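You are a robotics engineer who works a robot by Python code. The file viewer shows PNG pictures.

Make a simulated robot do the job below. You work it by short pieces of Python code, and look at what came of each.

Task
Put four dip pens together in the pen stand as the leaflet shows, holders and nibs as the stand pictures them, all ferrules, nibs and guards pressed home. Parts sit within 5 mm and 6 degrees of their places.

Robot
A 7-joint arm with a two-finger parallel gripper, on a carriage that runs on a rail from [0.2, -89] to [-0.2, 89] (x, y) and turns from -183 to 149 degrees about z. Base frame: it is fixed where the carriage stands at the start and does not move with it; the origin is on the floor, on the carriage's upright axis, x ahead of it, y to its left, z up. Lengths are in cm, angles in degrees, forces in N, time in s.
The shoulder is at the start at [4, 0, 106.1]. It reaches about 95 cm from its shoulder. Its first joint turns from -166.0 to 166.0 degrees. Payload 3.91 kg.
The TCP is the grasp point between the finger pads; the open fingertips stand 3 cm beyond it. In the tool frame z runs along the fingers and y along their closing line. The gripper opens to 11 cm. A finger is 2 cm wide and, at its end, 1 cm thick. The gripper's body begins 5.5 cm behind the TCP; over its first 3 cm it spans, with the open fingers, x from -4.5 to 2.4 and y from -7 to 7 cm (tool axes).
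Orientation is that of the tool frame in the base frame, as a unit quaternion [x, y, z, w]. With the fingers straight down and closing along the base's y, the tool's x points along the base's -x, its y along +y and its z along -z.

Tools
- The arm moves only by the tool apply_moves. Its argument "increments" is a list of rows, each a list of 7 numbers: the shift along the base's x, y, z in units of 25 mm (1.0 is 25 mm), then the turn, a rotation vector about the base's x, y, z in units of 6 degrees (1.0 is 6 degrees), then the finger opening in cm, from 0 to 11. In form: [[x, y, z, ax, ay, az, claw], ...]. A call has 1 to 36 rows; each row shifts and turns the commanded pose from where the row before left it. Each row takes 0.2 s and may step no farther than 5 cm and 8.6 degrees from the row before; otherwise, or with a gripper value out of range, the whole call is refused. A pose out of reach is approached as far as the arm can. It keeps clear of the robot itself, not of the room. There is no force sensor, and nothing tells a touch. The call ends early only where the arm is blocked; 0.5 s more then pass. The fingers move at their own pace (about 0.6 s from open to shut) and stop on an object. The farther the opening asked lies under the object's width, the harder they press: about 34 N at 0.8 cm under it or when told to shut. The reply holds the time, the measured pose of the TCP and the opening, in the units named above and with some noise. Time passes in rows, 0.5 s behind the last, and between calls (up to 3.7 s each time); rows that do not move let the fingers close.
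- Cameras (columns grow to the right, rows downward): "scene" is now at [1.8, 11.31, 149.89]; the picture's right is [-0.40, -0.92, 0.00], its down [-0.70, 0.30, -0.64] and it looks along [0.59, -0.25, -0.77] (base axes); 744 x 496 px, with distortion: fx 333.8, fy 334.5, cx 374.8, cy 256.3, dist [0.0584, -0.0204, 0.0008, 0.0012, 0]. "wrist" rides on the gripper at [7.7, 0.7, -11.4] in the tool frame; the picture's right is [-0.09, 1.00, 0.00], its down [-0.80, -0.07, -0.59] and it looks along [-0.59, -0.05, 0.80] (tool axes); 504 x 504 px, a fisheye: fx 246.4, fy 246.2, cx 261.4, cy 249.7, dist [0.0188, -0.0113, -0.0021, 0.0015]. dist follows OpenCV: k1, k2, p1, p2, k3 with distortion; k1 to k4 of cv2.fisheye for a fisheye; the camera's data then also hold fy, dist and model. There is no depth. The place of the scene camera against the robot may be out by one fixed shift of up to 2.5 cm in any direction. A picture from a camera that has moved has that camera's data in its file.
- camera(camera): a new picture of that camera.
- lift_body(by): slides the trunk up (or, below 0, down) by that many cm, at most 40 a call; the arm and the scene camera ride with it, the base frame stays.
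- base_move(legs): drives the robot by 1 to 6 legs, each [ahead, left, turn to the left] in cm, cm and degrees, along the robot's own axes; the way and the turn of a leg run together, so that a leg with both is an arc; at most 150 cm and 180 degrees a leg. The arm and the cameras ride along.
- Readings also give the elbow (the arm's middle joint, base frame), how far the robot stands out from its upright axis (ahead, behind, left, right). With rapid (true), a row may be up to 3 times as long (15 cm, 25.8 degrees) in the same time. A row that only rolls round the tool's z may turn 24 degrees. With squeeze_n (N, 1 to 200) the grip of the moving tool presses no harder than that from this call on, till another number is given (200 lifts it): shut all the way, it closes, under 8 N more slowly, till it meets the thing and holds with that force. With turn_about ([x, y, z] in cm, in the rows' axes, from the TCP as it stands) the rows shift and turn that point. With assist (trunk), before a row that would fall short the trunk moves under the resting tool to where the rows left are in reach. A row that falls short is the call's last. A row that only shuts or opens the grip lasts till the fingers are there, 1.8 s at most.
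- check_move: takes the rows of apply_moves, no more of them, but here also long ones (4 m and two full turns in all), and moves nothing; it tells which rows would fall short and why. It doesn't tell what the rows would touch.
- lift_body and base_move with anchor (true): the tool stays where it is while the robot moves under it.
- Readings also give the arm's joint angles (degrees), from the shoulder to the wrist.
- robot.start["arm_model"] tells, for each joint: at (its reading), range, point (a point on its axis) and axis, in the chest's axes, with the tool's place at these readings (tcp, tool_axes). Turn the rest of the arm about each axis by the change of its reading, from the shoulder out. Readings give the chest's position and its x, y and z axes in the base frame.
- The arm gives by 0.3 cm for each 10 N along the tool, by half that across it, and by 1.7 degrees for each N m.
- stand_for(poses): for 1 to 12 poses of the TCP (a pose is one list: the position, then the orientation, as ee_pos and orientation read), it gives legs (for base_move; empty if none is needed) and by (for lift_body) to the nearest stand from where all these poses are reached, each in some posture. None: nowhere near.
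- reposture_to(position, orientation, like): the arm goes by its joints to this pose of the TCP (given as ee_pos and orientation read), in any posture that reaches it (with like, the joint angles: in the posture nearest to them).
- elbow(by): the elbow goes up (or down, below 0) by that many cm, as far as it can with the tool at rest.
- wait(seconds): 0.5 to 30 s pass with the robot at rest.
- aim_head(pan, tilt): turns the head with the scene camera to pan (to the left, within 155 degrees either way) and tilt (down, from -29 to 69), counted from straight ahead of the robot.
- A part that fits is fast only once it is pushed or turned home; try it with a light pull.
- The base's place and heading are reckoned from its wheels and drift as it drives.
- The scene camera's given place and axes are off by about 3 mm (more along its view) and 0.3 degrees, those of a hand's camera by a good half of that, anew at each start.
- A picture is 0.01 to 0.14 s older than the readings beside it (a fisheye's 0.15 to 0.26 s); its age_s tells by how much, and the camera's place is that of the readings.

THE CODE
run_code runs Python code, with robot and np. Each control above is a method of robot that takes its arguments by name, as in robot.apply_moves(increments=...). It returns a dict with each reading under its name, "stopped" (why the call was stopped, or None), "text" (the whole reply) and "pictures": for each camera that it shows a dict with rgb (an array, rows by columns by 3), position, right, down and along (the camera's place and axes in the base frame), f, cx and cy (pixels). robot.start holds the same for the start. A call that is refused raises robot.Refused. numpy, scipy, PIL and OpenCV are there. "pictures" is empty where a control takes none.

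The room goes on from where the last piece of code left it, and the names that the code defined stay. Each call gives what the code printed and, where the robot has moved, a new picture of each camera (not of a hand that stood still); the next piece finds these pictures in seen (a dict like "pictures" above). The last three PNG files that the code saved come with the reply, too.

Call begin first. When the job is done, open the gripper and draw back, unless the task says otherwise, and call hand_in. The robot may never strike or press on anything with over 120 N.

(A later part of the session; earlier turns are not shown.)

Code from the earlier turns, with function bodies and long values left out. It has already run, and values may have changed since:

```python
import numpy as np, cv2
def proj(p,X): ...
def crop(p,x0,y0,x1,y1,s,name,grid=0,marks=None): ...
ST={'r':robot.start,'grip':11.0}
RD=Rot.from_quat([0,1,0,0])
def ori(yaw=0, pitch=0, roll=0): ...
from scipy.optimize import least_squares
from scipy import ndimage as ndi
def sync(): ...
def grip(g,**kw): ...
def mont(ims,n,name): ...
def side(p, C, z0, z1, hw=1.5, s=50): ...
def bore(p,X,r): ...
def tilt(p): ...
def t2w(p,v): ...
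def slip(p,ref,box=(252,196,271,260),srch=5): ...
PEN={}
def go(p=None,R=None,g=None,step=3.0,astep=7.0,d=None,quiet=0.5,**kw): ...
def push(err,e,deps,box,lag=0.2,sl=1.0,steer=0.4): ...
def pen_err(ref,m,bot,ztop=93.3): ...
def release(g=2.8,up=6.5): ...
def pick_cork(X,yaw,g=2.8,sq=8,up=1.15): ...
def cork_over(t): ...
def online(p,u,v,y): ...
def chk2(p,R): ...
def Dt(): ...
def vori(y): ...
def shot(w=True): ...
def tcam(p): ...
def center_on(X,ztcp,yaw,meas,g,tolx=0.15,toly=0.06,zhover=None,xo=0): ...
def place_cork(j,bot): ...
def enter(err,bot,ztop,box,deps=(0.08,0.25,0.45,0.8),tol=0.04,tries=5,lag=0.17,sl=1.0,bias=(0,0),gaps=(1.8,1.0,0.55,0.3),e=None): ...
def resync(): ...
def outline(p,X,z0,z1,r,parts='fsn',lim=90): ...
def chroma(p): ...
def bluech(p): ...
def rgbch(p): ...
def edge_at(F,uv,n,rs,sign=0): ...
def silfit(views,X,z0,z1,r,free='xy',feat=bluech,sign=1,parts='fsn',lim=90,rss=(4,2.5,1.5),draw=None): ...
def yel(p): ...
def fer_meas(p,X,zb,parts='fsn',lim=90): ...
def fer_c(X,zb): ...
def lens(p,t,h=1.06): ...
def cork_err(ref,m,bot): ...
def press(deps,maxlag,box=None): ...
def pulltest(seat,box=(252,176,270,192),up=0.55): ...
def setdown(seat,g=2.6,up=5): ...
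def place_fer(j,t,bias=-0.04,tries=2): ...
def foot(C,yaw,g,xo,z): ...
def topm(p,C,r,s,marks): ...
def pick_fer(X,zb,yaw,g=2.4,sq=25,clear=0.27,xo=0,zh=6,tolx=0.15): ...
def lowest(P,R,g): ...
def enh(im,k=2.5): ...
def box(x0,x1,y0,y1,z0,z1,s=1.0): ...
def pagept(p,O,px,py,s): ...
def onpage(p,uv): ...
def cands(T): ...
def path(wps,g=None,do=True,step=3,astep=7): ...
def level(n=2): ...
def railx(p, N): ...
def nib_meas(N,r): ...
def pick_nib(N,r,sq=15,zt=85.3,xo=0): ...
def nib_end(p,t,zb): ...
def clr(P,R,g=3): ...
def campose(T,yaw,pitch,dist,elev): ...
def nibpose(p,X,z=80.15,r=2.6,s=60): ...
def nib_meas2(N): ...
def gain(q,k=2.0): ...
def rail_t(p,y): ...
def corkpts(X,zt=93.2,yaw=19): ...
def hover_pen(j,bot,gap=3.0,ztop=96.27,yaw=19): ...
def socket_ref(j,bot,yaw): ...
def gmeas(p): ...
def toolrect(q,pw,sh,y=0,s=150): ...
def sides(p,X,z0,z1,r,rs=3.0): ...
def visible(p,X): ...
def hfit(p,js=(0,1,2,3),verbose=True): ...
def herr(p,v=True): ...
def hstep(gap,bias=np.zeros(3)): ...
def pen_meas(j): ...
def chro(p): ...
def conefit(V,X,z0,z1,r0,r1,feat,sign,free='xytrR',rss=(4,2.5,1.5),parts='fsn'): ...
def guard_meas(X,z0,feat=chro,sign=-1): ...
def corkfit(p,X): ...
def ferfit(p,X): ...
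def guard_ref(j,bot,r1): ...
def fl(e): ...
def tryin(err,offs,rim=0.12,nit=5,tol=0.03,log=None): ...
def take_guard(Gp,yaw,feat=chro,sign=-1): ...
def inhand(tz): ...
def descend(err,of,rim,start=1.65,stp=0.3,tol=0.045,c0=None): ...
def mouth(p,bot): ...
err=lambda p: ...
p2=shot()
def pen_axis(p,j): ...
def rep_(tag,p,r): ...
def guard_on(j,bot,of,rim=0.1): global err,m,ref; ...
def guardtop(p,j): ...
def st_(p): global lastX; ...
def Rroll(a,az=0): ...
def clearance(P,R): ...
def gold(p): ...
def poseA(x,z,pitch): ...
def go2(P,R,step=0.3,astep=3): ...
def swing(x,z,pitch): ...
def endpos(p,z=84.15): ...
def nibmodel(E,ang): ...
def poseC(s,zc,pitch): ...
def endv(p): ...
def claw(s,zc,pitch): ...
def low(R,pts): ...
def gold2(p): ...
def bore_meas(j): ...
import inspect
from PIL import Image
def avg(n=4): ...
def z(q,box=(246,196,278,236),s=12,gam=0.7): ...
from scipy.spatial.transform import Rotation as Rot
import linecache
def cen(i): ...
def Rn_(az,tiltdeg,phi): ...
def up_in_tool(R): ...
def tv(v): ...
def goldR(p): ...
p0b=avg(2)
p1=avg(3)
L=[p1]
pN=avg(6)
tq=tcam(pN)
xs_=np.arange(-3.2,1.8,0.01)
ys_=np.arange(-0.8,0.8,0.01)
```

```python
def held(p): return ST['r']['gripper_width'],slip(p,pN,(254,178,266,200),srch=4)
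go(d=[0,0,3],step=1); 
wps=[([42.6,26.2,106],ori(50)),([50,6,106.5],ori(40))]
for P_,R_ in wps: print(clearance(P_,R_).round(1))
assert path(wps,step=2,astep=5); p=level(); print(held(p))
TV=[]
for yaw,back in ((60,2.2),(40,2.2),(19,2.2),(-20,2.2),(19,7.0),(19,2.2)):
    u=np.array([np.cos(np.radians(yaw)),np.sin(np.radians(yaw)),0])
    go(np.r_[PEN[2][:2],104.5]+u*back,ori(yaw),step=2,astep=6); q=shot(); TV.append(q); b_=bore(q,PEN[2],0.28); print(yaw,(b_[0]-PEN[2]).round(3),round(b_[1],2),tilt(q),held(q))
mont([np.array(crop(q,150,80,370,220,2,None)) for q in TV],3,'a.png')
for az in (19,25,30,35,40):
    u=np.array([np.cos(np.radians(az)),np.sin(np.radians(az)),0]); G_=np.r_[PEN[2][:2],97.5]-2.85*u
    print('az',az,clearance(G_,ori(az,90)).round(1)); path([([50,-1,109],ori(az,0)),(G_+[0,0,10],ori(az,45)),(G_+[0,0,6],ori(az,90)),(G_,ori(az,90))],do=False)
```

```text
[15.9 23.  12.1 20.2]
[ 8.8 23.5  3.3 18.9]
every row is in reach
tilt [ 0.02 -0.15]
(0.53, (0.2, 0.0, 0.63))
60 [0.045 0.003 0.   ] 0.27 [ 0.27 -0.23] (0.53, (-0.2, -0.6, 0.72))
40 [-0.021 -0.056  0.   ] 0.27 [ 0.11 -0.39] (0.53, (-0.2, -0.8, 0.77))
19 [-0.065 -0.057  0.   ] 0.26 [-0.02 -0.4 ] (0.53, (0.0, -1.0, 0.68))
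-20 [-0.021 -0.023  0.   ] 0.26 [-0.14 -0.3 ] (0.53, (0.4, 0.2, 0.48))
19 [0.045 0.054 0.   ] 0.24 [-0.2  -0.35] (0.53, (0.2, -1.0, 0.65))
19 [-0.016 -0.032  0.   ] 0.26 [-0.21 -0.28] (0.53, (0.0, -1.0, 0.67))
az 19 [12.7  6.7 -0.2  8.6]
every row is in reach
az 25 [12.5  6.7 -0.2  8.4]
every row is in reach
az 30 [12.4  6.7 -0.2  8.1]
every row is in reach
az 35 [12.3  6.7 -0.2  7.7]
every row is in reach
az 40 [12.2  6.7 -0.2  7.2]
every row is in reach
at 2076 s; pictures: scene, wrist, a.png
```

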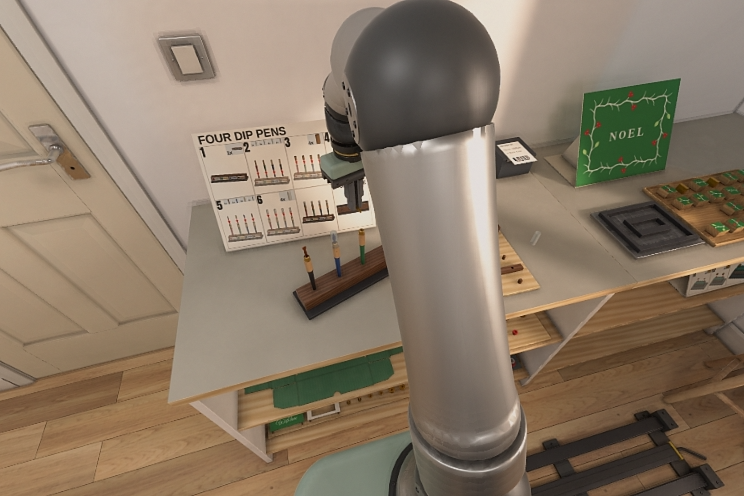

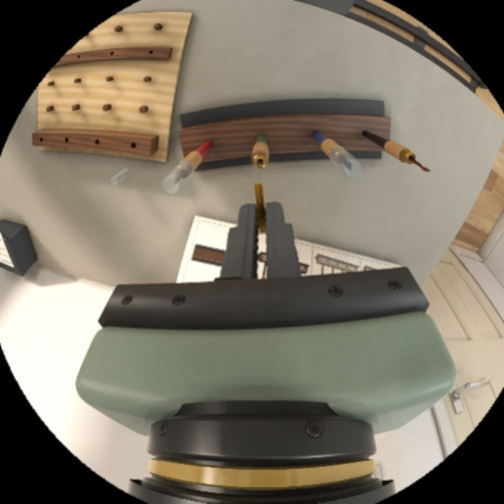

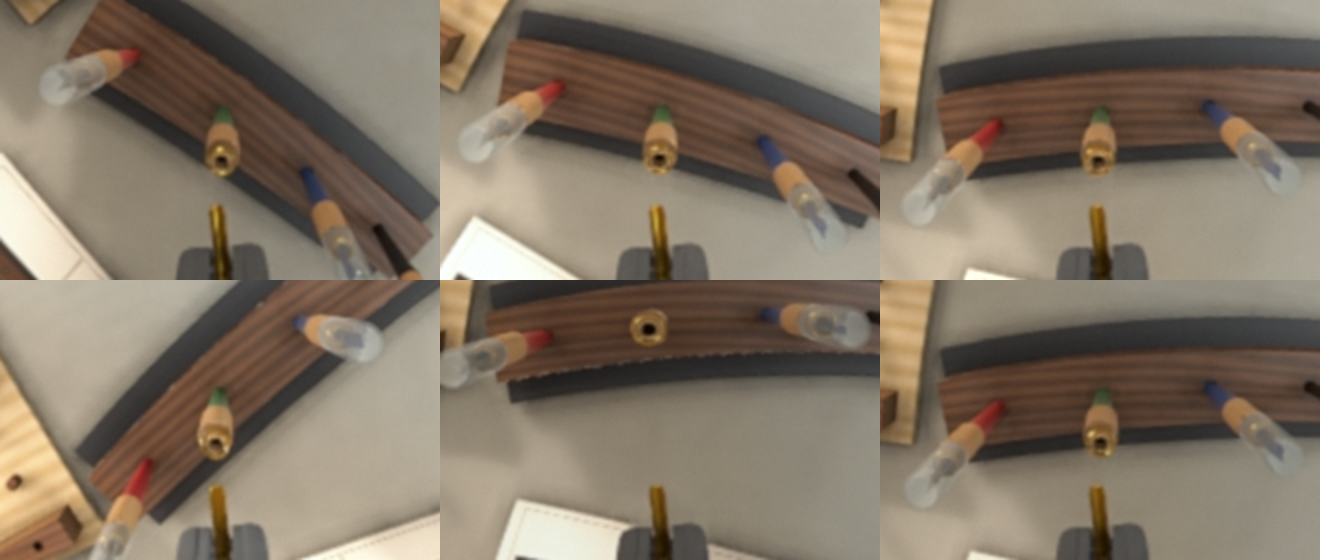

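```python
GS=np.r_[np.mean([bore(q,PEN[2],0.28)[0][:2] for q in TV],0),96.27]; print(GS,PEN[2])
Xp=np.array([PEN[j][:2] for j in range(4)],float); Xp[2]=GS[:2]; offs=np.zeros((len(TV),2)); rr=0.72
for i,q in enumerate(TV): offs[i]=(bore(q,PEN[2],0.28)[0]-GS)[:2]
for rs in (4,3,2,1.5):
    D=[(i,j)+sides(q,Xp[j]+offs[i],92.3,94.8,rr,rs) for i,q in enumerate(TV) for j in range(4) if visible(q,Xp[j])]
    def res(y):
        X=y[:8].reshape(4,2); o=[]
        for i,j,e,n,U,F,w in D:
            P=np.c_[np.tile(X[j]+offs[i],(len(F),1)),92.3+F*2.5]+U*y[8]; o.append(((proj(TV[i],P)-e)*n).sum(1)*w)
        return np.concatenate(o)
    s=least_squares(res,np.r_[Xp.ravel(),rr],loss='soft_l1',f_scale=0.3); Xp=s.x[:8].reshape(4,2); rr=s.x[8]
print([(d[0],d[1]) for d in D]); print('cork axes - PEN',(Xp-np.array([PEN[j][:2] for j in range(4)])).round(3),rr,np.sqrt(np.mean(s.fun**2)))
AZ=19; uz=np.array([np.cos(np.radians(AZ)),np.sin(np.radians(AZ)),0]); ul=np.array([-uz[1],uz[0],0])
EN=np.array([-2.3,-0.03,-2.855]); ax=np.array([1,0.02,0.0]); ax/=np.linalg.norm(ax)
R0=ori(AZ,90); n_=R0.apply(RD.inv().apply(ax)); v=np.cross(n_,[0,0,1]); RH=Rot.from_rotvec(v/np.linalg.norm(v)*np.arcsin(np.linalg.norm(v)))*R0
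G=GS-RH.apply(RD.inv().apply(EN)); print(G.round(2),clearance(G+[0,0,-1],RH).round(1))
wps=[([51.5,-0.3,108],ori(AZ,0)),(G+[0,0,9],ori(AZ,45)),(G+[0,0,6],RH),(G+[0,0,2.5],RH)]
for P_,R_ in wps: print(clearance(np.array(P_),R_).round(1))
assert path(wps,step=2,astep=5)
ph=avg(2); print(ST['r']['gripper_width'],ST['r']['joint angles'],ST['r']['elbow'],(ph['pt']-ST['cp']).round(2),((ph['Rt']*ph['D']*RH.inv()).as_rotvec()*57.3).round(2))
for js in ((0,1,2,3),(1,2,3),(1,3),(2,3),(1,2),(0,2)):
    d,r,e=hfit(ph,js); print(js,'fwd %.3f lat %.3f r %.3f rms %.2f'%(d@uz,d@ul,r,e))
crop(ph,120,70,480,250,4,'a.png',marks=proj(ph,[np.r_[Xp[j],zz] for j in range(4) for zz in (91.8,95.2,96.27)]+[t2w(ph,EN)]))
```

```text
[53.50586303  0.40947291 96.27      ] [53.51145158  0.42798841 96.27      ]
[(0, 0), (0, 2), (0, 3), (1, 0), (1, 1), (1, 2), (1, 3), (2, 0), (2, 1), (2, 2), (2, 3), (3, 0), (3, 1), (3, 2), (4, 0), (4, 1), (4, 3), (5, 0), (5, 1), (5, 2), (5, 3)]
cork axes - PEN [[ 0.023  0.287]
 [ 0.045 -0.052]
 [-0.072 -0.042]
 [-0.042 -0.04 ]] 0.758863341634573 0.2818798868588082
[50.81 -0.54 98.57] [12.7  6.7 -0.2  8.6]
[ 8.5 25.   4.8 20.4]
[12.9 24.7  4.7 20.1]
[12.7 13.7  3.3 12.4]
[12.7 10.2  0.  10.1]
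every row is in reach
0.53 [4.5, 31.6, -10.8, 146.1, 147.5, 90.6, -172.4] [27.09, -2.36, 136.54] [ 0.05 -0.11 -0.  ] [0.1  0.04 0.04]
(0, 1, 2, 3) fwd 0.029 lat -0.038 r 0.737 rms 0.30
(1, 2, 3) fwd -0.017 lat -0.030 r 0.737 rms 0.26
(1, 3) fwd -0.016 lat -0.025 r 0.738 rms 0.24
(2, 3) fwd 0.026 lat -0.041 r 0.734 rms 0.18
(1, 2) fwd -0.047 lat -0.038 r 0.734 rms 0.29
(0, 2) fwd 0.058 lat -0.044 r 0.740 rms 0.20
at 2084 s; pictures: scene, wrist, a.png
```

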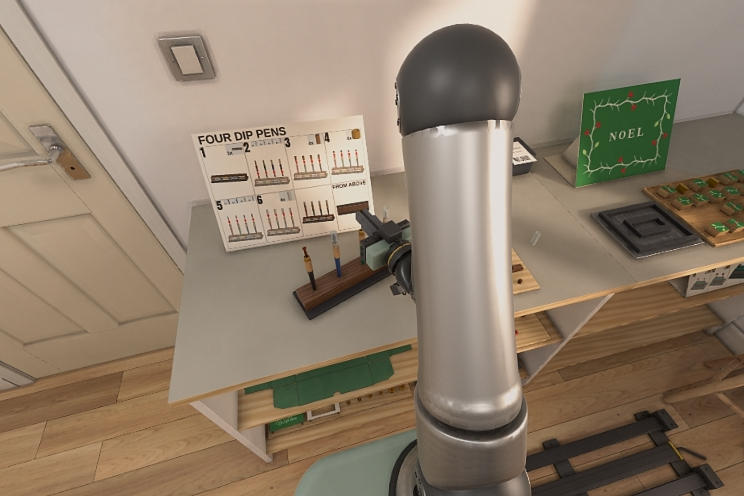

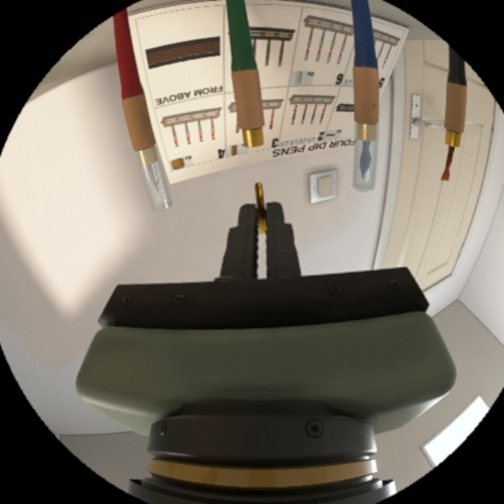

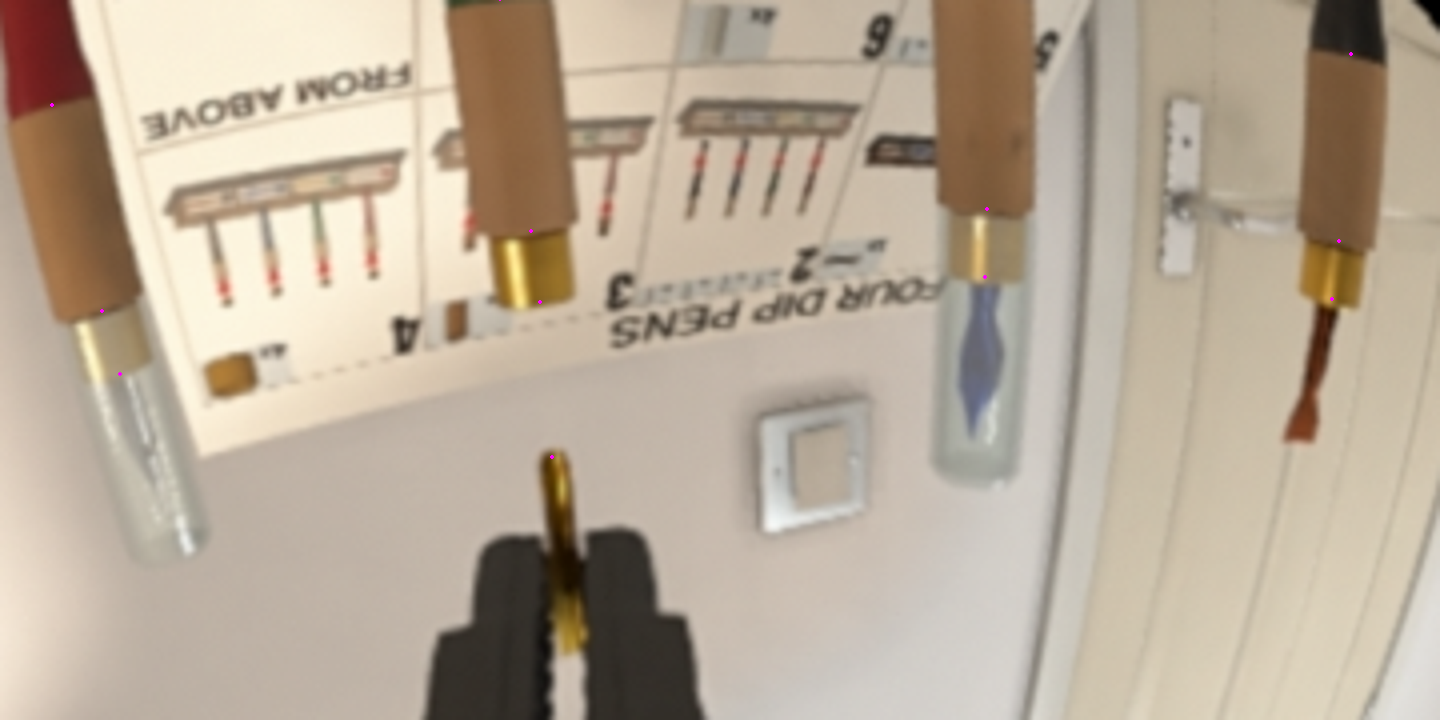

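```python
print([ (j['range']) for j in robot.start['arm_model']['joints']] if 'joints' in robot.start['arm_model'] else list(robot.start['arm_model'].keys()))
p=shot(); e=herr(p); aims=[ST['cp'][:2]+e[:2]]; zo=[ST['cp'][2]-e[2]]
for gap in (2.0,1.55,1.15,0.8,0.5,0.25): p,e=hstep(gap)
print(ST['r']['joint angles'],((p['Rt']*p['D']*RH.inv()).as_rotvec()*57.3).round(2))
crop(p,231,140,291,240,9,'a.png',marks=proj(p,[t2w(p,EN)]))
```

```text
['at', 'range', 'point', 'axis', 'slides', 'tcp', 'tool_axes']
fwd 0.014 lat 0.065 gap 2.53 | FKfwd -0.015 latfix -0.017 rf 0.58 ztop 96.25 w 0.53
fwd -0.012 lat -0.038 gap 1.91 | FKfwd 0.008 latfix -0.030 rf 0.58 ztop 96.34 w 0.53
fwd -0.060 lat 0.050 gap 1.52 | FKfwd -0.117 latfix -0.018 rf 0.58 ztop 96.20 w 0.53
fwd 0.020 lat -0.006 gap 1.12 | FKfwd 0.073 latfix -0.026 rf 0.58 ztop 96.16 w 0.53
fwd 0.039 lat 0.007 gap 0.77 | FKfwd 0.033 latfix -0.022 rf 0.58 ztop 96.26 w 0.53
fwd 0.044 lat 0.011 gap 0.56 | FKfwd 0.096 latfix -0.020 rf 0.57 ztop 96.22 w 0.53
fwd -0.018 lat -0.073 gap 0.27 | FKfwd -0.020 latfix -0.020 rf 0.58 ztop 96.26 w 0.53
[2.1, 36.5, -12.9, 145.4, 148.7, 94.9, -172.8] [ 0.12  0.19 -0.05]
at 2090 s; pictures: scene, wrist, a.png
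```

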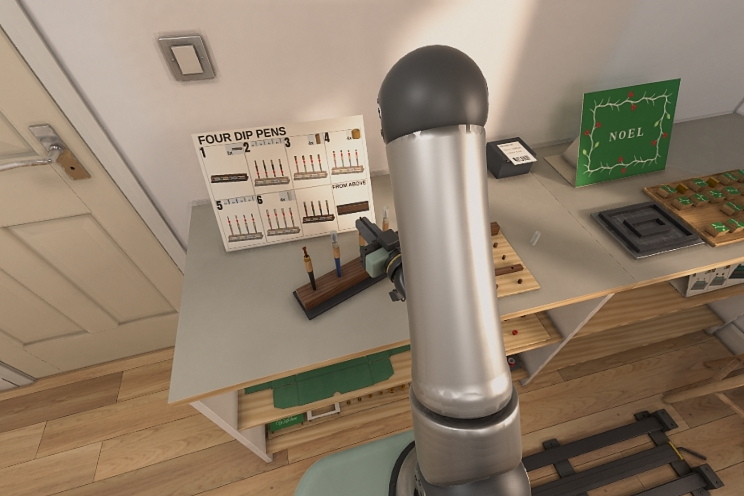

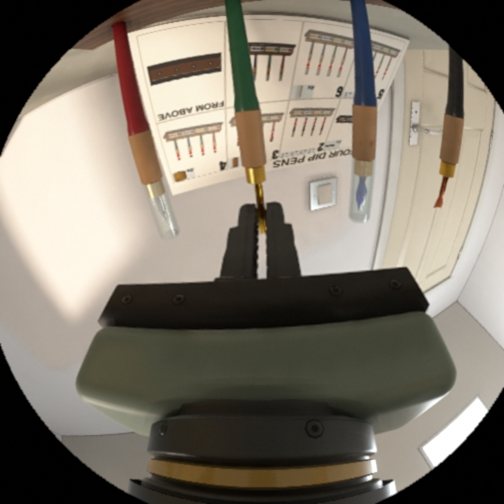

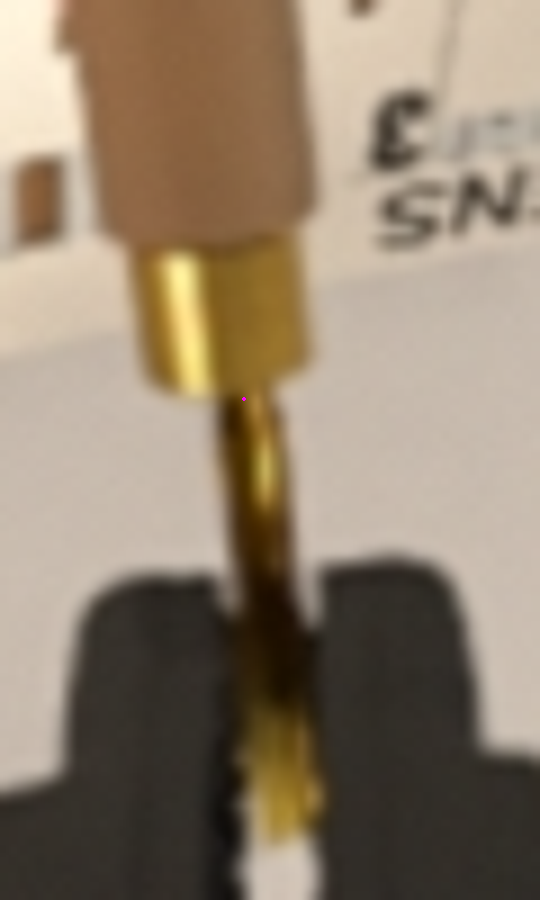

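```python
def shank_y(q,xs=(-2.1,-1.85,-1.6,-1.35),zz=-2.84):
    tq=tcam(q); out=[]; ys_=np.arange(-0.55,0.55,0.005)
    for x in xs:
        P=np.stack(np.broadcast_arrays((x+np.arange(-0.1,0.11,0.025))[:,None],ys_[None,:],zz),-1).reshape(-1,3); uv=proj(tq,P)
        b=ndi.map_coordinates(q['rgb'][...,2].astype(float),[uv[:,1],uv[:,0]],order=3).reshape(-1,len(ys_)).mean(0)
        dg=ndi.gaussian_filter1d(b,6,order=1); a1,a2=ys_[dg.argmin()],ys_[dg.argmax()]; out.append(((a1+a2)/2,a2-a1))
    return np.array(out).T.round(3)
print(shank_y(ph)); p=avg(4); print(shank_y(p,(-1.85,-1.6,-1.35))); e=herr(p)
```

```text
[[-0.002  0.     0.01  -0.002]
 [ 0.455  0.48   0.46   0.465]]
[[ 0.     0.01  -0.002]
 [ 0.48   0.46   0.465]]
fwd -0.014 lat -0.073 gap 0.27 | FKfwd -0.020 latfix -0.020 rf 0.58 ztop 96.26 w 0.53
at 2091 s; pictures: scene, wrist
```

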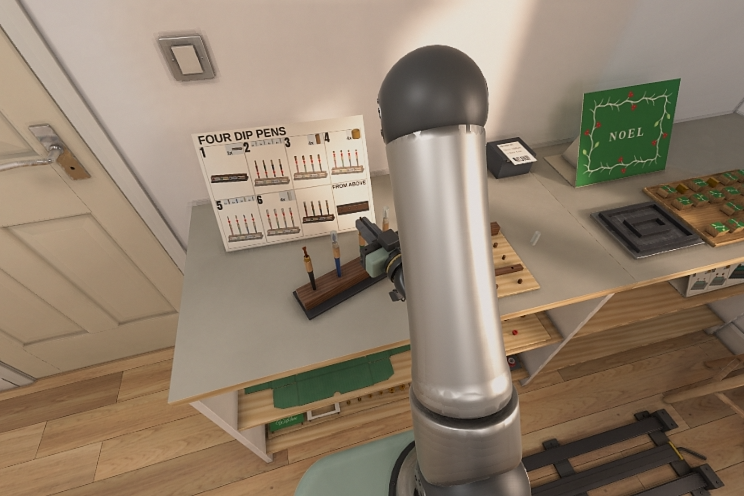

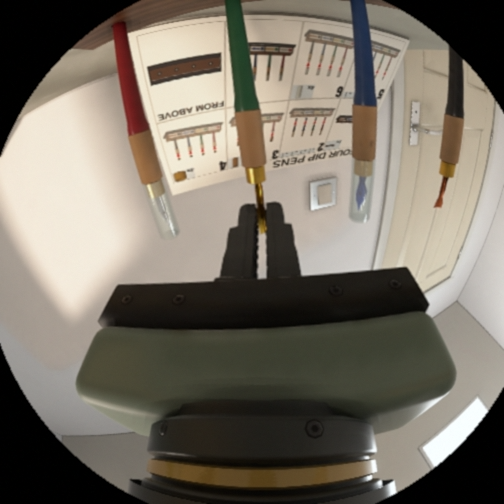

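```python
print(RH.apply(RD.inv().apply([0,1,0]))@ul)
EN[1]=0.0; aims=[a-0.03*ul[:2] for a in aims]
for k in range(8):
    p,e=hstep(0.15+0.15*(k%2))
    if abs(e@uz)<0.045 and abs(e@ul)<0.03: break
pr=p; z_=np.mean(zo[-4:]); print('go',k)
if abs(e@uz)<0.045 and abs(e@ul)<0.03:
  for dep in (0.0,0.12,0.24,0.36):
    go([ST['cp'][0],ST['cp'][1],z_-dep],step=0.4,quiet=1.5); p=shot(); e=herr(p); lag=e[2]+dep; sl=slip(p,pr,(256,222,268,238),srch=4); print('   dep',dep,'lag %.2f'%lag,'nib tip shift',sl)
    if lag>0.11 or np.hypot(sl[0],sl[1])>0.7: break
Image.fromarray(np.hstack([np.array(crop(q,236,150,286,240,10,None)) for q in (pr,p)])).save('a.png')
```

```text
0.9998000599800072
fwd -0.056 lat 0.043 gap 0.16 | FKfwd -0.064 latfix -0.017 rf 0.58 ztop 96.21 w 0.53
fwd -0.055 lat 0.040 gap 0.26 | FKfwd -0.046 latfix -0.020 rf 0.57 ztop 96.24 w 0.53
fwd -0.042 lat 0.046 gap 0.16 | FKfwd -0.014 latfix -0.007 rf 0.58 ztop 96.21 w 0.53
fwd 0.035 lat -0.016 gap 0.36 | FKfwd -0.004 latfix -0.021 rf 0.58 ztop 96.15 w 0.53
go 3
fwd 0.039 lat -0.014 gap 0.06 | FKfwd 0.001 latfix -0.015 rf 0.57 ztop 96.16 w 0.53
   dep 0.0 lag 0.06 nib tip shift (0.0, 0.0, 1.0)
fwd 0.044 lat -0.038 gap -0.12 | FKfwd 0.097 latfix -0.030 rf 0.58 ztop 96.27 w 0.53
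   dep 0.12 lag 0.00 nib tip shift (0.0, 0.0, 1.0)
fwd 0.054 lat -0.036 gap -0.23 | FKfwd 0.032 latfix -0.031 rf 0.58 ztop 96.27 w 0.53
   dep 0.24 lag 0.01 nib tip shift (0.0, 0.0, 1.0)
fwd 0.050 lat -0.035 gap -0.33 | FKfwd 0.007 latfix -0.033 rf 0.58 ztop 96.17 w 0.53
   dep 0.36 lag 0.03 nib tip shift (0.0, 0.0, 1.0)
at 2099 s; pictures: scene, wrist, a.png
```

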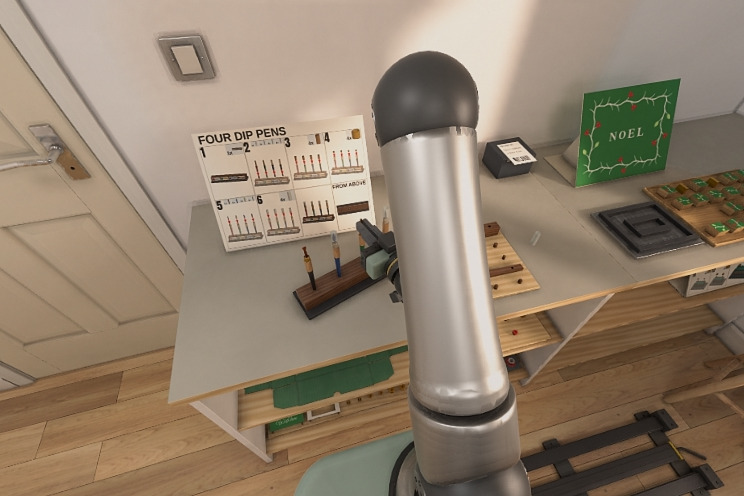

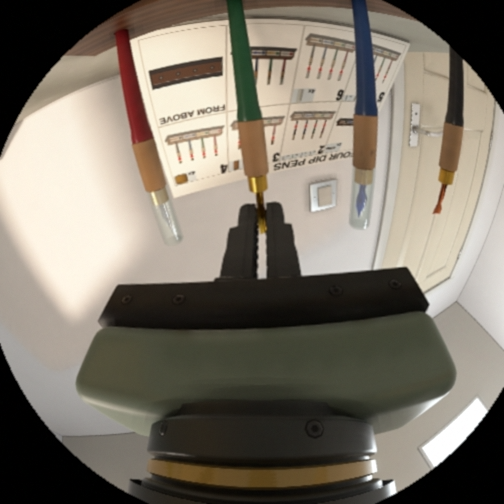

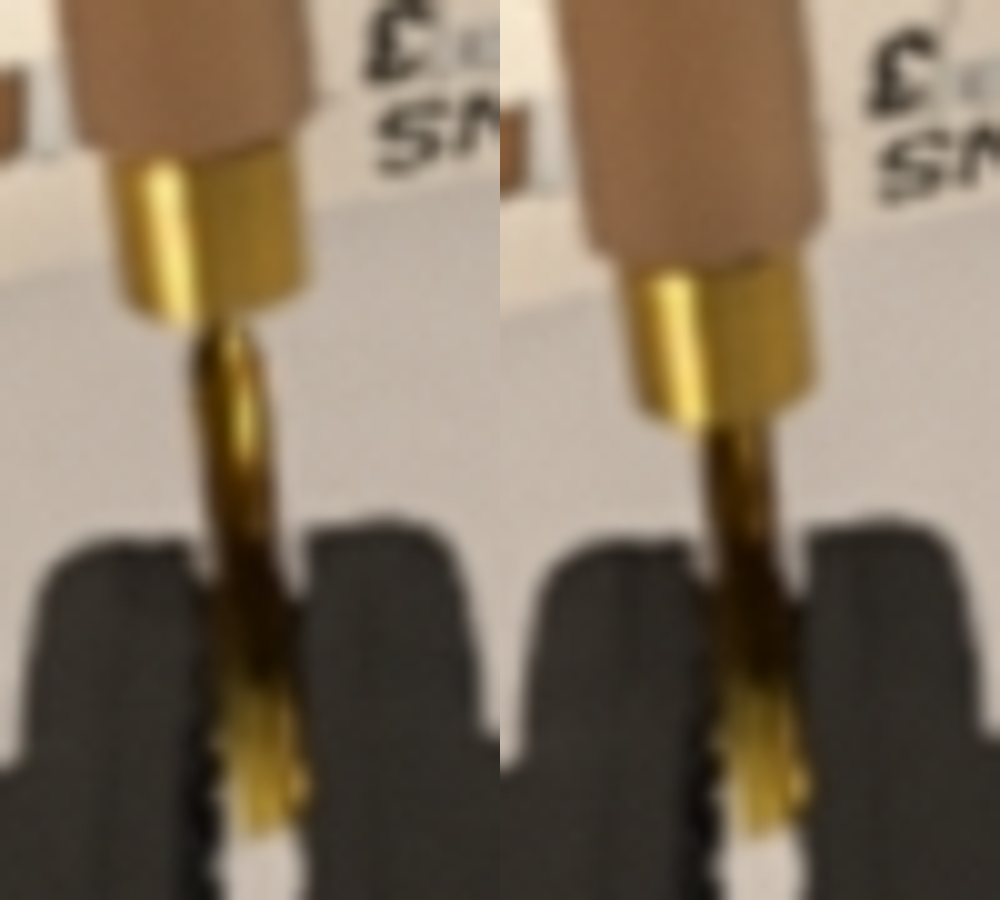

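```python
L=[p]
for dep in (0.52,0.68,0.82,0.94,1.04,1.14,1.24):
    go([ST['cp'][0],ST['cp'][1],z_-dep],step=0.4,quiet=1.5); p=shot(); L.append(p); e=herr(p); lag=e[2]+dep; sl=slip(p,pr,(256,222,268,238),srch=4); print('   dep',dep,'lag %.2f'%lag,'nib tip shift',sl)
    if lag>0.12 or np.hypot(sl[0],sl[1])>0.7: break
print(ST['r']['joint angles'])
mont([z(q,(240,160,284,242),7,0.8) for q in L],4,'a.png')
```

```text
fwd 0.047 lat -0.035 gap -0.54 | FKfwd 0.089 latfix -0.033 rf 0.58 ztop 96.20 w 0.53
   dep 0.52 lag -0.02 nib tip shift (0.0, 0.0, 1.0)
fwd 0.027 lat -0.042 gap -0.68 | FKfwd 0.033 latfix -0.007 rf 0.57 ztop 96.22 w 0.53
   dep 0.68 lag -0.00 nib tip shift (0.0, 0.0, 1.0)
fwd 0.026 lat -0.040 gap -0.80 | FKfwd 0.033 latfix -0.004 rf 0.58 ztop 96.30 w 0.53
   dep 0.82 lag 0.02 nib tip shift (0.0, 0.0, 1.0)
fwd 0.036 lat -0.043 gap -0.95 | FKfwd -0.052 latfix -0.000 rf 0.58 ztop 96.20 w 0.53
   dep 0.94 lag -0.01 nib tip shift (0.0, 0.0, 1.0)
fwd 0.036 lat -0.028 gap -0.96 | FKfwd -0.031 latfix 0.002 rf 0.57 ztop 96.17 w 0.53
   dep 1.04 lag 0.08 nib tip shift (0.0, 0.0, 1.0)
fwd 0.021 lat -0.032 gap -0.95 | FKfwd -0.079 latfix -0.005 rf 0.58 ztop 96.25 w 0.53
   dep 1.14 lag 0.19 nib tip shift (0.0, 0.0, 1.0)
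[1.2, 39.6, -13.8, 144.7, 149.3, 97.8, -173.0]
at 2105 s; pictures: scene, wrist, a.png
```

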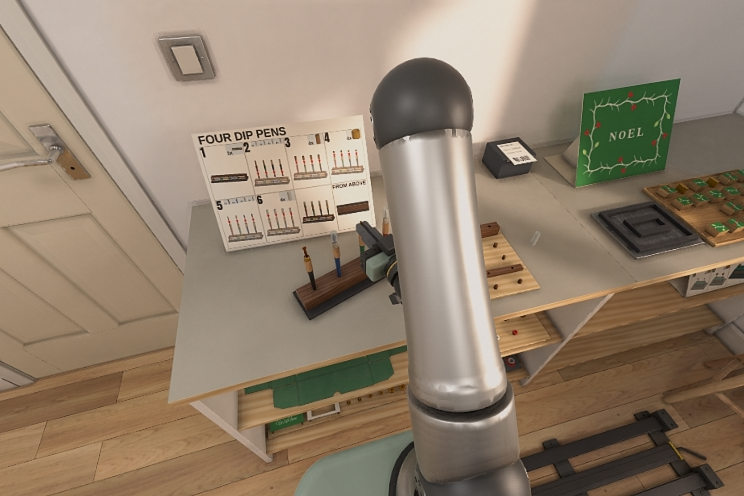

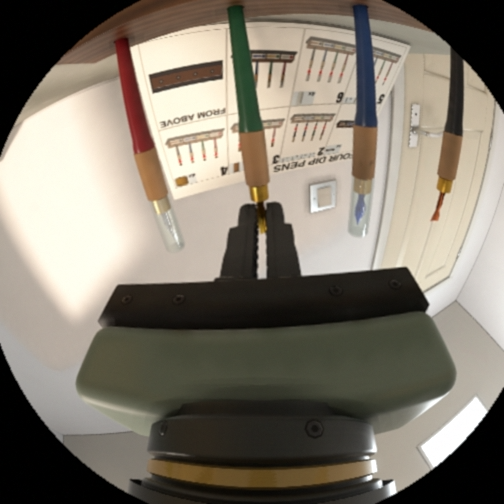

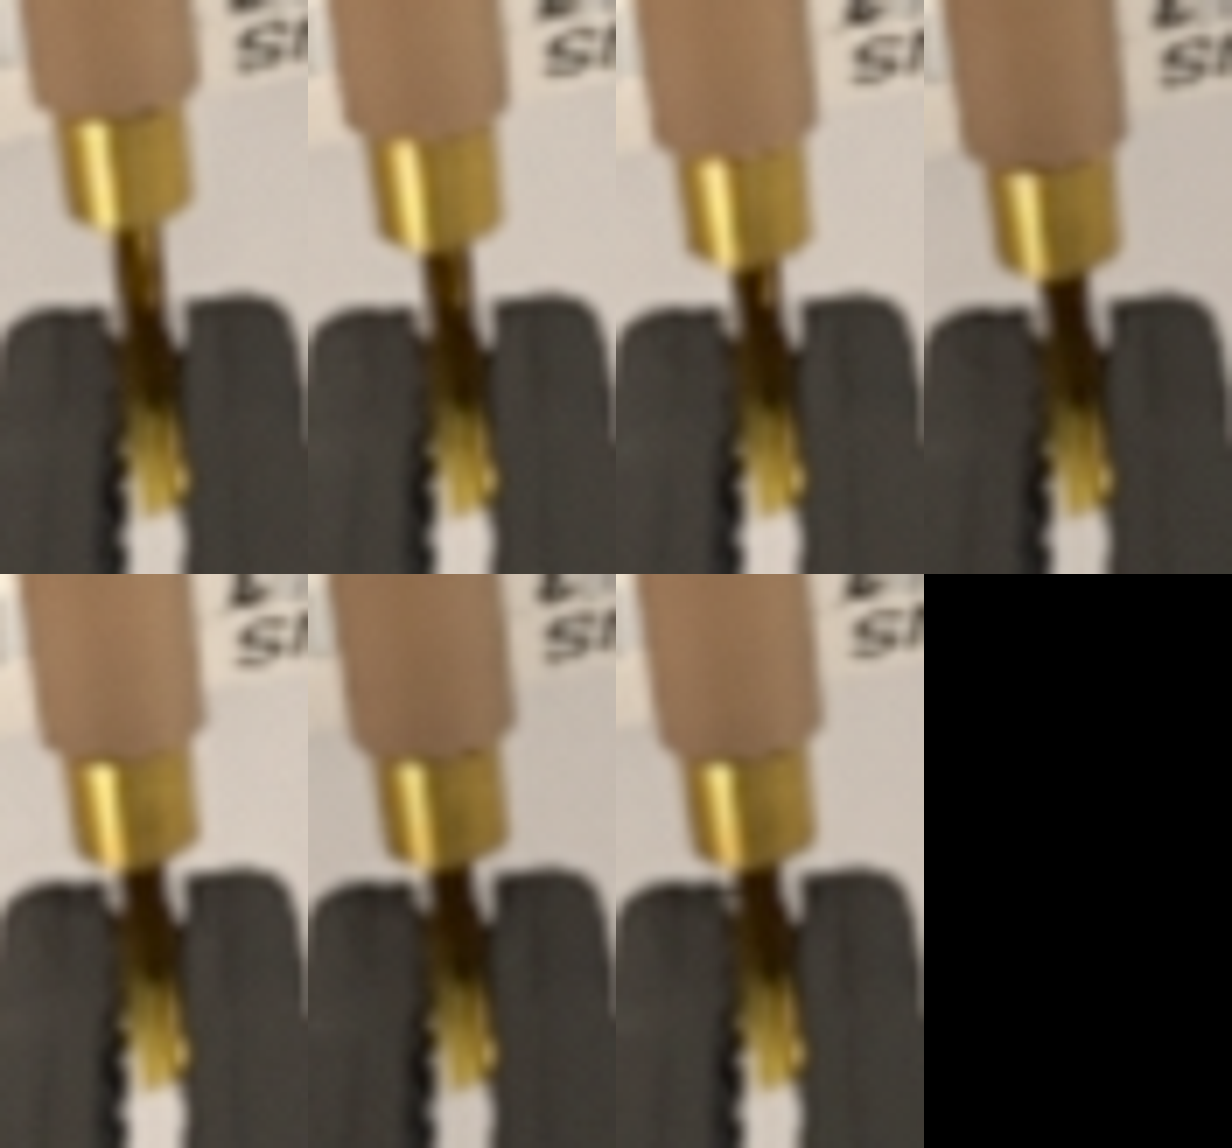

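```python
grip(0,squeeze_n=18); p=shot(); print(ST['r']['gripper_width'],slip(p,pr,(256,222,268,238),srch=4)); L=[p]
for dep in (1.22,1.30,1.38,1.46,1.54):
    go([ST['cp'][0],ST['cp'][1],z_-dep],step=0.4,quiet=1.5); robot.wait(seconds=0.5); p=shot(); L.append(p); e=herr(p); lag=e[2]+dep; sl=slip(p,pr,(256,222,268,238),srch=4); print('   dep',dep,'lag %.2f'%lag,'nib tip shift',sl,((p['Rt']*p['D']*RH.inv()).as_rotvec()*57.3).round(2))
    if lag>0.44 or np.hypot(sl[0],sl[1])>1.5: break
mont([z(q,(240,160,284,242),7,0.8) for q in L],3,'a.png')
```

```text
0.49 (0.0, 0.0, 0.98)
fwd -0.047 lat -0.030 gap -0.92 | FKfwd 0.042 latfix -0.028 rf 0.57 ztop 96.18 w 0.49
   dep 1.22 lag 0.30 nib tip shift (0.0, 0.0, 0.98) [ 0.27 -0.49  0.04]
fwd -0.050 lat -0.031 gap -0.94 | FKfwd -0.043 latfix -0.047 rf 0.58 ztop 96.18 w 0.48
   dep 1.3 lag 0.36 nib tip shift (0.0, 0.2, 0.98) [ 0.19 -0.82 -0.11]
fwd -0.046 lat -0.031 gap -0.94 | FKfwd -0.043 latfix -0.052 rf 0.58 ztop 96.18 w 0.48
   dep 1.38 lag 0.44 nib tip shift (0.0, 0.2, 0.97) [ 0.19 -0.82 -0.12]
fwd -0.002 lat -0.040 gap -0.99 | FKfwd 0.044 latfix -0.037 rf 0.58 ztop 96.26 w 0.49
   dep 1.46 lag 0.47 nib tip shift (0.0, 0.4, 0.97) [ 0.15 -0.98 -0.02]
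at 2112 s; pictures: scene, wrist, a.png
```

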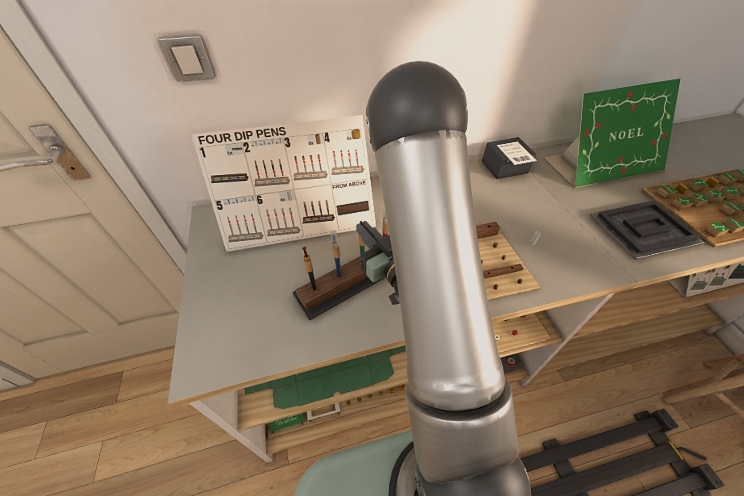

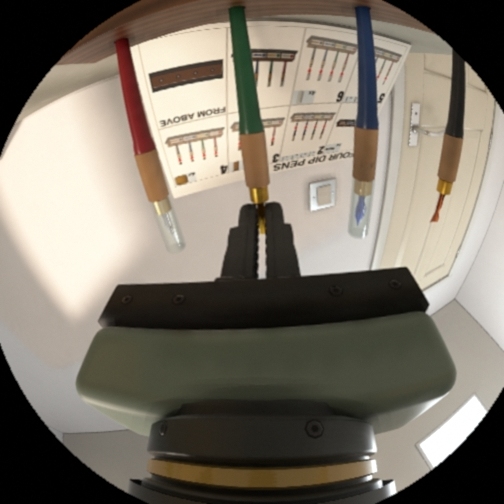

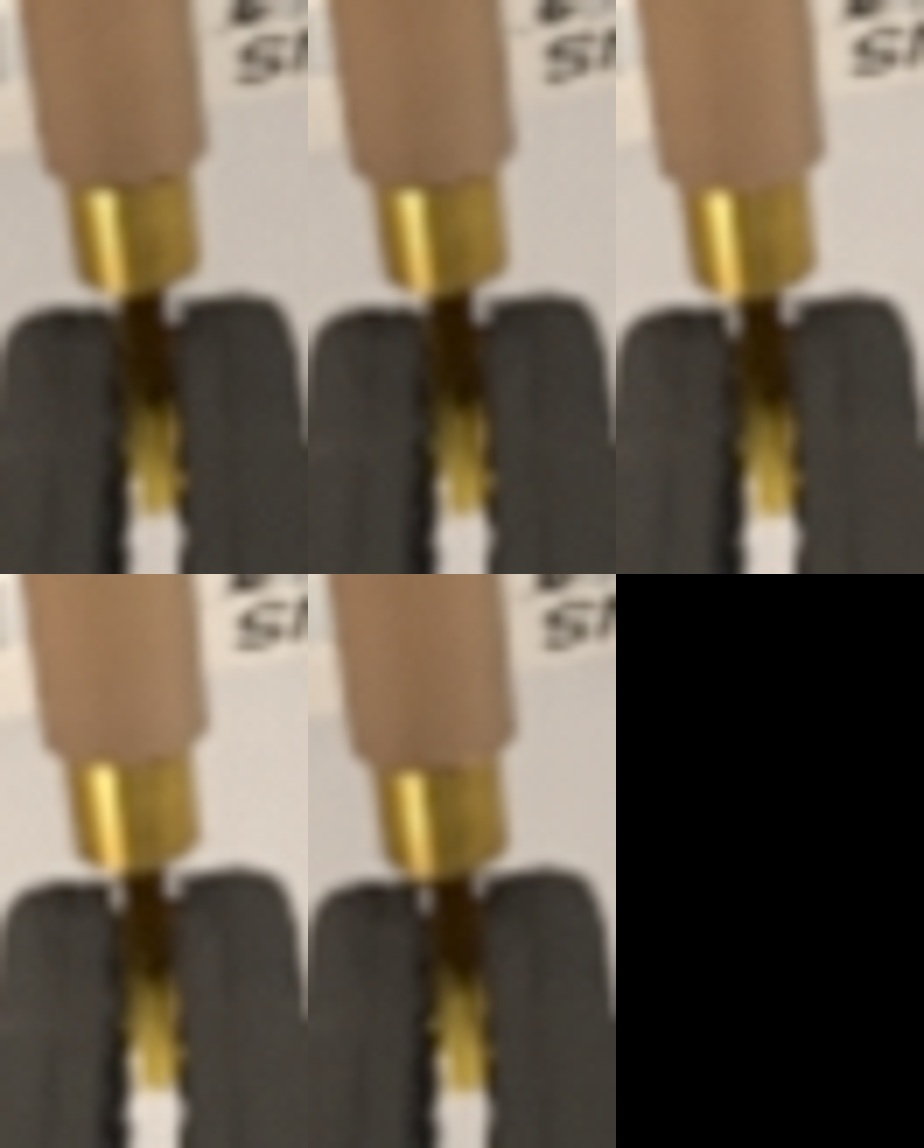

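```python
x0,y0=ST['cp'][:2]
go([x0,y0,z_-0.95],step=0.2,quiet=1.5); a=shot(); L=[a]
def rel(p): return slip(p,a,(247,176,272,200),srch=10)
for dep in (0.75,0.55,0.35):
    go([x0,y0,z_-dep],step=0.15); p=shot(); L.append(p); print(dep,'rose %.2f'%(p['pt'][2]-a['pt'][2]),'ferrule in picture',rel(p),ST['r']['gripper_width'])
for dd in (uz*0.2,ul*0.2,-uz*0.2,-ul*0.2,0*uz):
    go(np.array([x0,y0,z_-0.35])+dd,step=0.2); p=shot(); L.append(p); print(dd.round(2),rel(p))
mont([z(q,(238,150,284,242),6,0.8) for q in L[:4]+L[5:]],4,'a.png')
```

```text
0.75 rose 0.09 ferrule in picture (0.0, 0.0, 1.0) 0.49
0.55 rose 0.31 ferrule in picture (0.0, 0.0, 1.0) 0.49
0.35 rose 0.58 ferrule in picture (0.0, 0.0, 1.0) 0.49
[0.19 0.07 0.  ] (0.0, 0.0, 1.0)
[-0.07  0.19  0.  ] (0.0, 0.0, 1.0)
[-0.19 -0.07 -0.  ] (0.0, 0.0, 1.0)
[ 0.07 -0.19 -0.  ] (-0.2, 0.0, 1.0)
[0. 0. 0.] (0.0, 0.0, 1.0)
at 2122 s; pictures: scene, wrist, a.png
```

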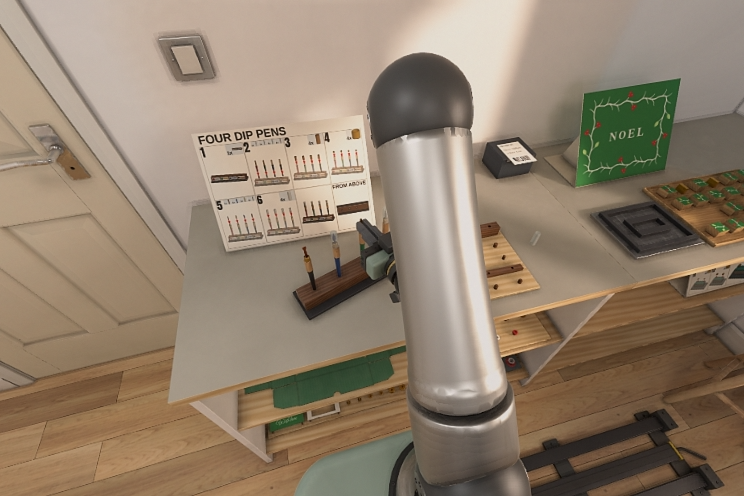

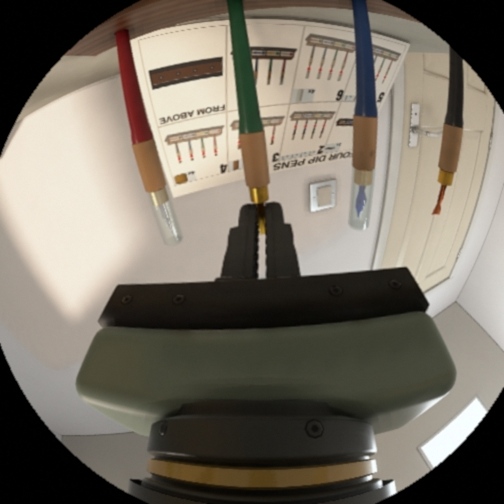

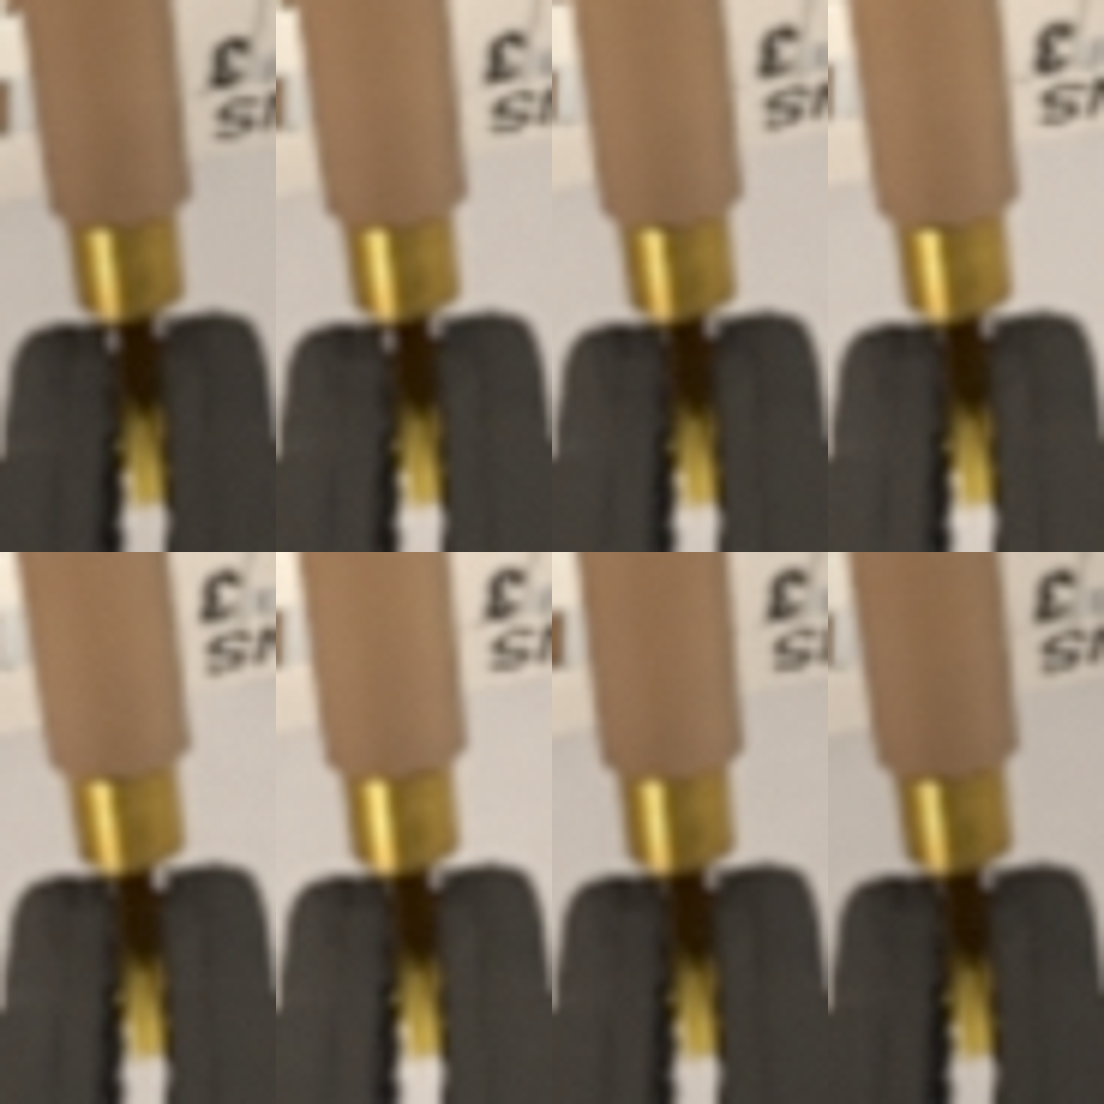

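```python
for dep in (0.7,0.95,1.1,1.2):
    go([x0,y0,z_-dep],step=0.2,quiet=1.5); p=shot(); e=herr(p); print('  lag %.2f'%(e[2]+dep))
go([x0,y0,z_-1.0],step=0.2,quiet=1.5); grip(2.2); p1=shot()
go(d=-uz*2.5,step=0.8); p2=avg(4)
crop(p2,100,130,480,290,4,'a.png',marks=proj(p2,[np.r_[Xp[j],zz] for j in range(4) for zz in (96.27,98.9)]))
```

```text
fwd 0.046 lat -0.044 gap -1.02 | FKfwd -0.026 latfix -0.030 rf 0.60 ztop 96.56 w 0.49
  lag -0.32
fwd 0.043 lat -0.040 gap -1.02 | FKfwd 0.083 latfix -0.032 rf 0.59 ztop 96.32 w 0.49
  lag -0.07
fwd 0.023 lat -0.040 gap -1.01 | FKfwd 0.036 latfix -0.036 rf 0.58 ztop 96.26 w 0.49
  lag 0.09
fwd -0.009 lat -0.037 gap -0.99 | FKfwd -0.044 latfix -0.041 rf 0.58 ztop 96.22 w 0.49
  lag 0.21
DEV [ 1.13  0.2  -0.07] 0.27 None
clock: 2128.5
ee_pos: [49.53, -1.12, 97.52]
orientation: [-0.112, 0.698, 0.124, 0.696]
gripper_width: 2.18
joint angles: [0.8, 39.7, -15.9, 146.6, 147.9, 99.8, -173.1]
elbow: [31.0, -1.3, 133.28]
out of reach, approached as far as the arm can: row 3 (row 3: joint 4, 7 at its end (1 is at the shoulder); short by 0.4 cm and 0.0 degrees)
joints allow a turn about the tool's z of: [360.0, -30.0]
trunk travel left (down, up): [-50.7, 8.3]
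robot x, y, heading: [-0.07, -0.17, -0.0]
stands out: [53.0, 20.9, 110.0, 110.0]
chest position: [0.03, 0.08, 106.24]
chest axes: [[1.0, 0.0, 0.0], [0.0, 1.0, 0.0], [0.0, 0.0, 1.0]]
head pan, tilt: [-14.9, 50.1]
Traceback (most recent call last):
  File "code277", line 4, in <module>
    go(d=-uz*2.5,step=0.8); p2=avg(4)
    ~~^^^^^^^^^^^^^^^^^^^^
  File "code40", line 19, in go
    if r.get('stopped') or np.linalg.norm(e)>quiet+0.5 or ea>3: print(r['text']); raise RuntimeError('off course')
                                                                                  ^^^^^^^^^^^^^^^^^^^^^^^^^^^^^^^^
RuntimeError: off course
at 2129 s; pictures: scene, wrist
```

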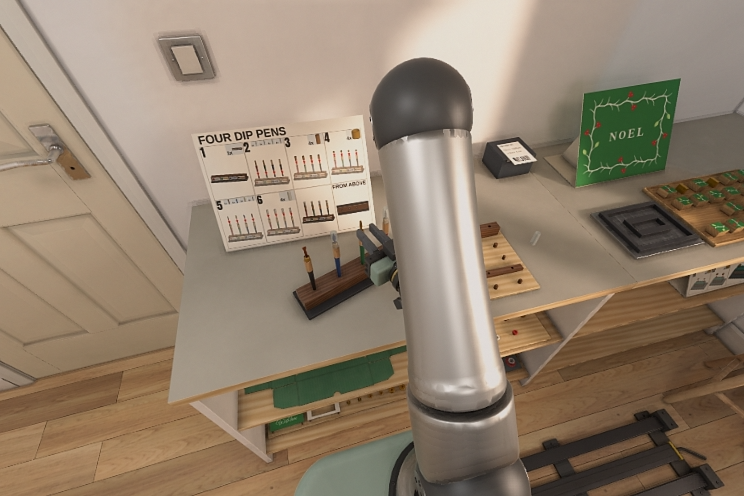

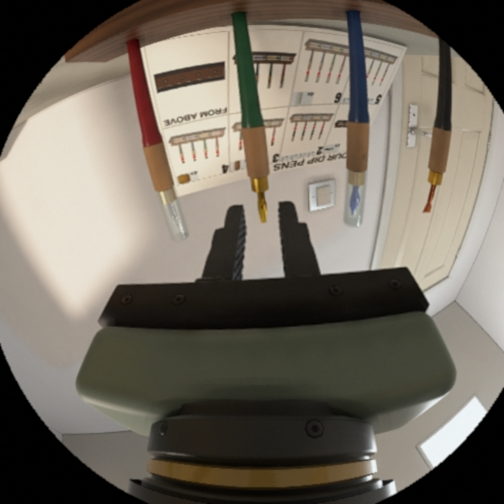

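```python
p2=resync(); p2=avg(5)
crop(p2,130,130,470,260,4,'a.png',marks=proj(p2,[np.r_[Xp[j],zz] for j in range(4) for zz in (96.27,98.9)]))
ims=[]
for j in range(4):
    ims.append(np.array(side(p2,np.r_[Xp[j],95],91.0,100.2,hw=1.5,s=100)).astype(np.uint8))
Image.fromarray(np.hstack(ims)).save('b.png')
```

```text
Traceback (most recent call last):
  File "code278", line 5, in <module>
    ims.append(np.array(side(p2,np.r_[Xp[j],95],91.0,100.2,hw=1.5,s=100)).astype(np.uint8))
               ~~~~~~~~^^^^^^^^^^^^^^^^^^^^^^^^^^^^^^^^^^^^^^^^^^^^^^^^^^
ValueError: setting an array element with a sequence. The requested array has an inhomogeneous shape after 1 dimensions. The detected shape was (2,) + inhomogeneous part.
at 2130 s; pictures: scene, wrist, a.png
```

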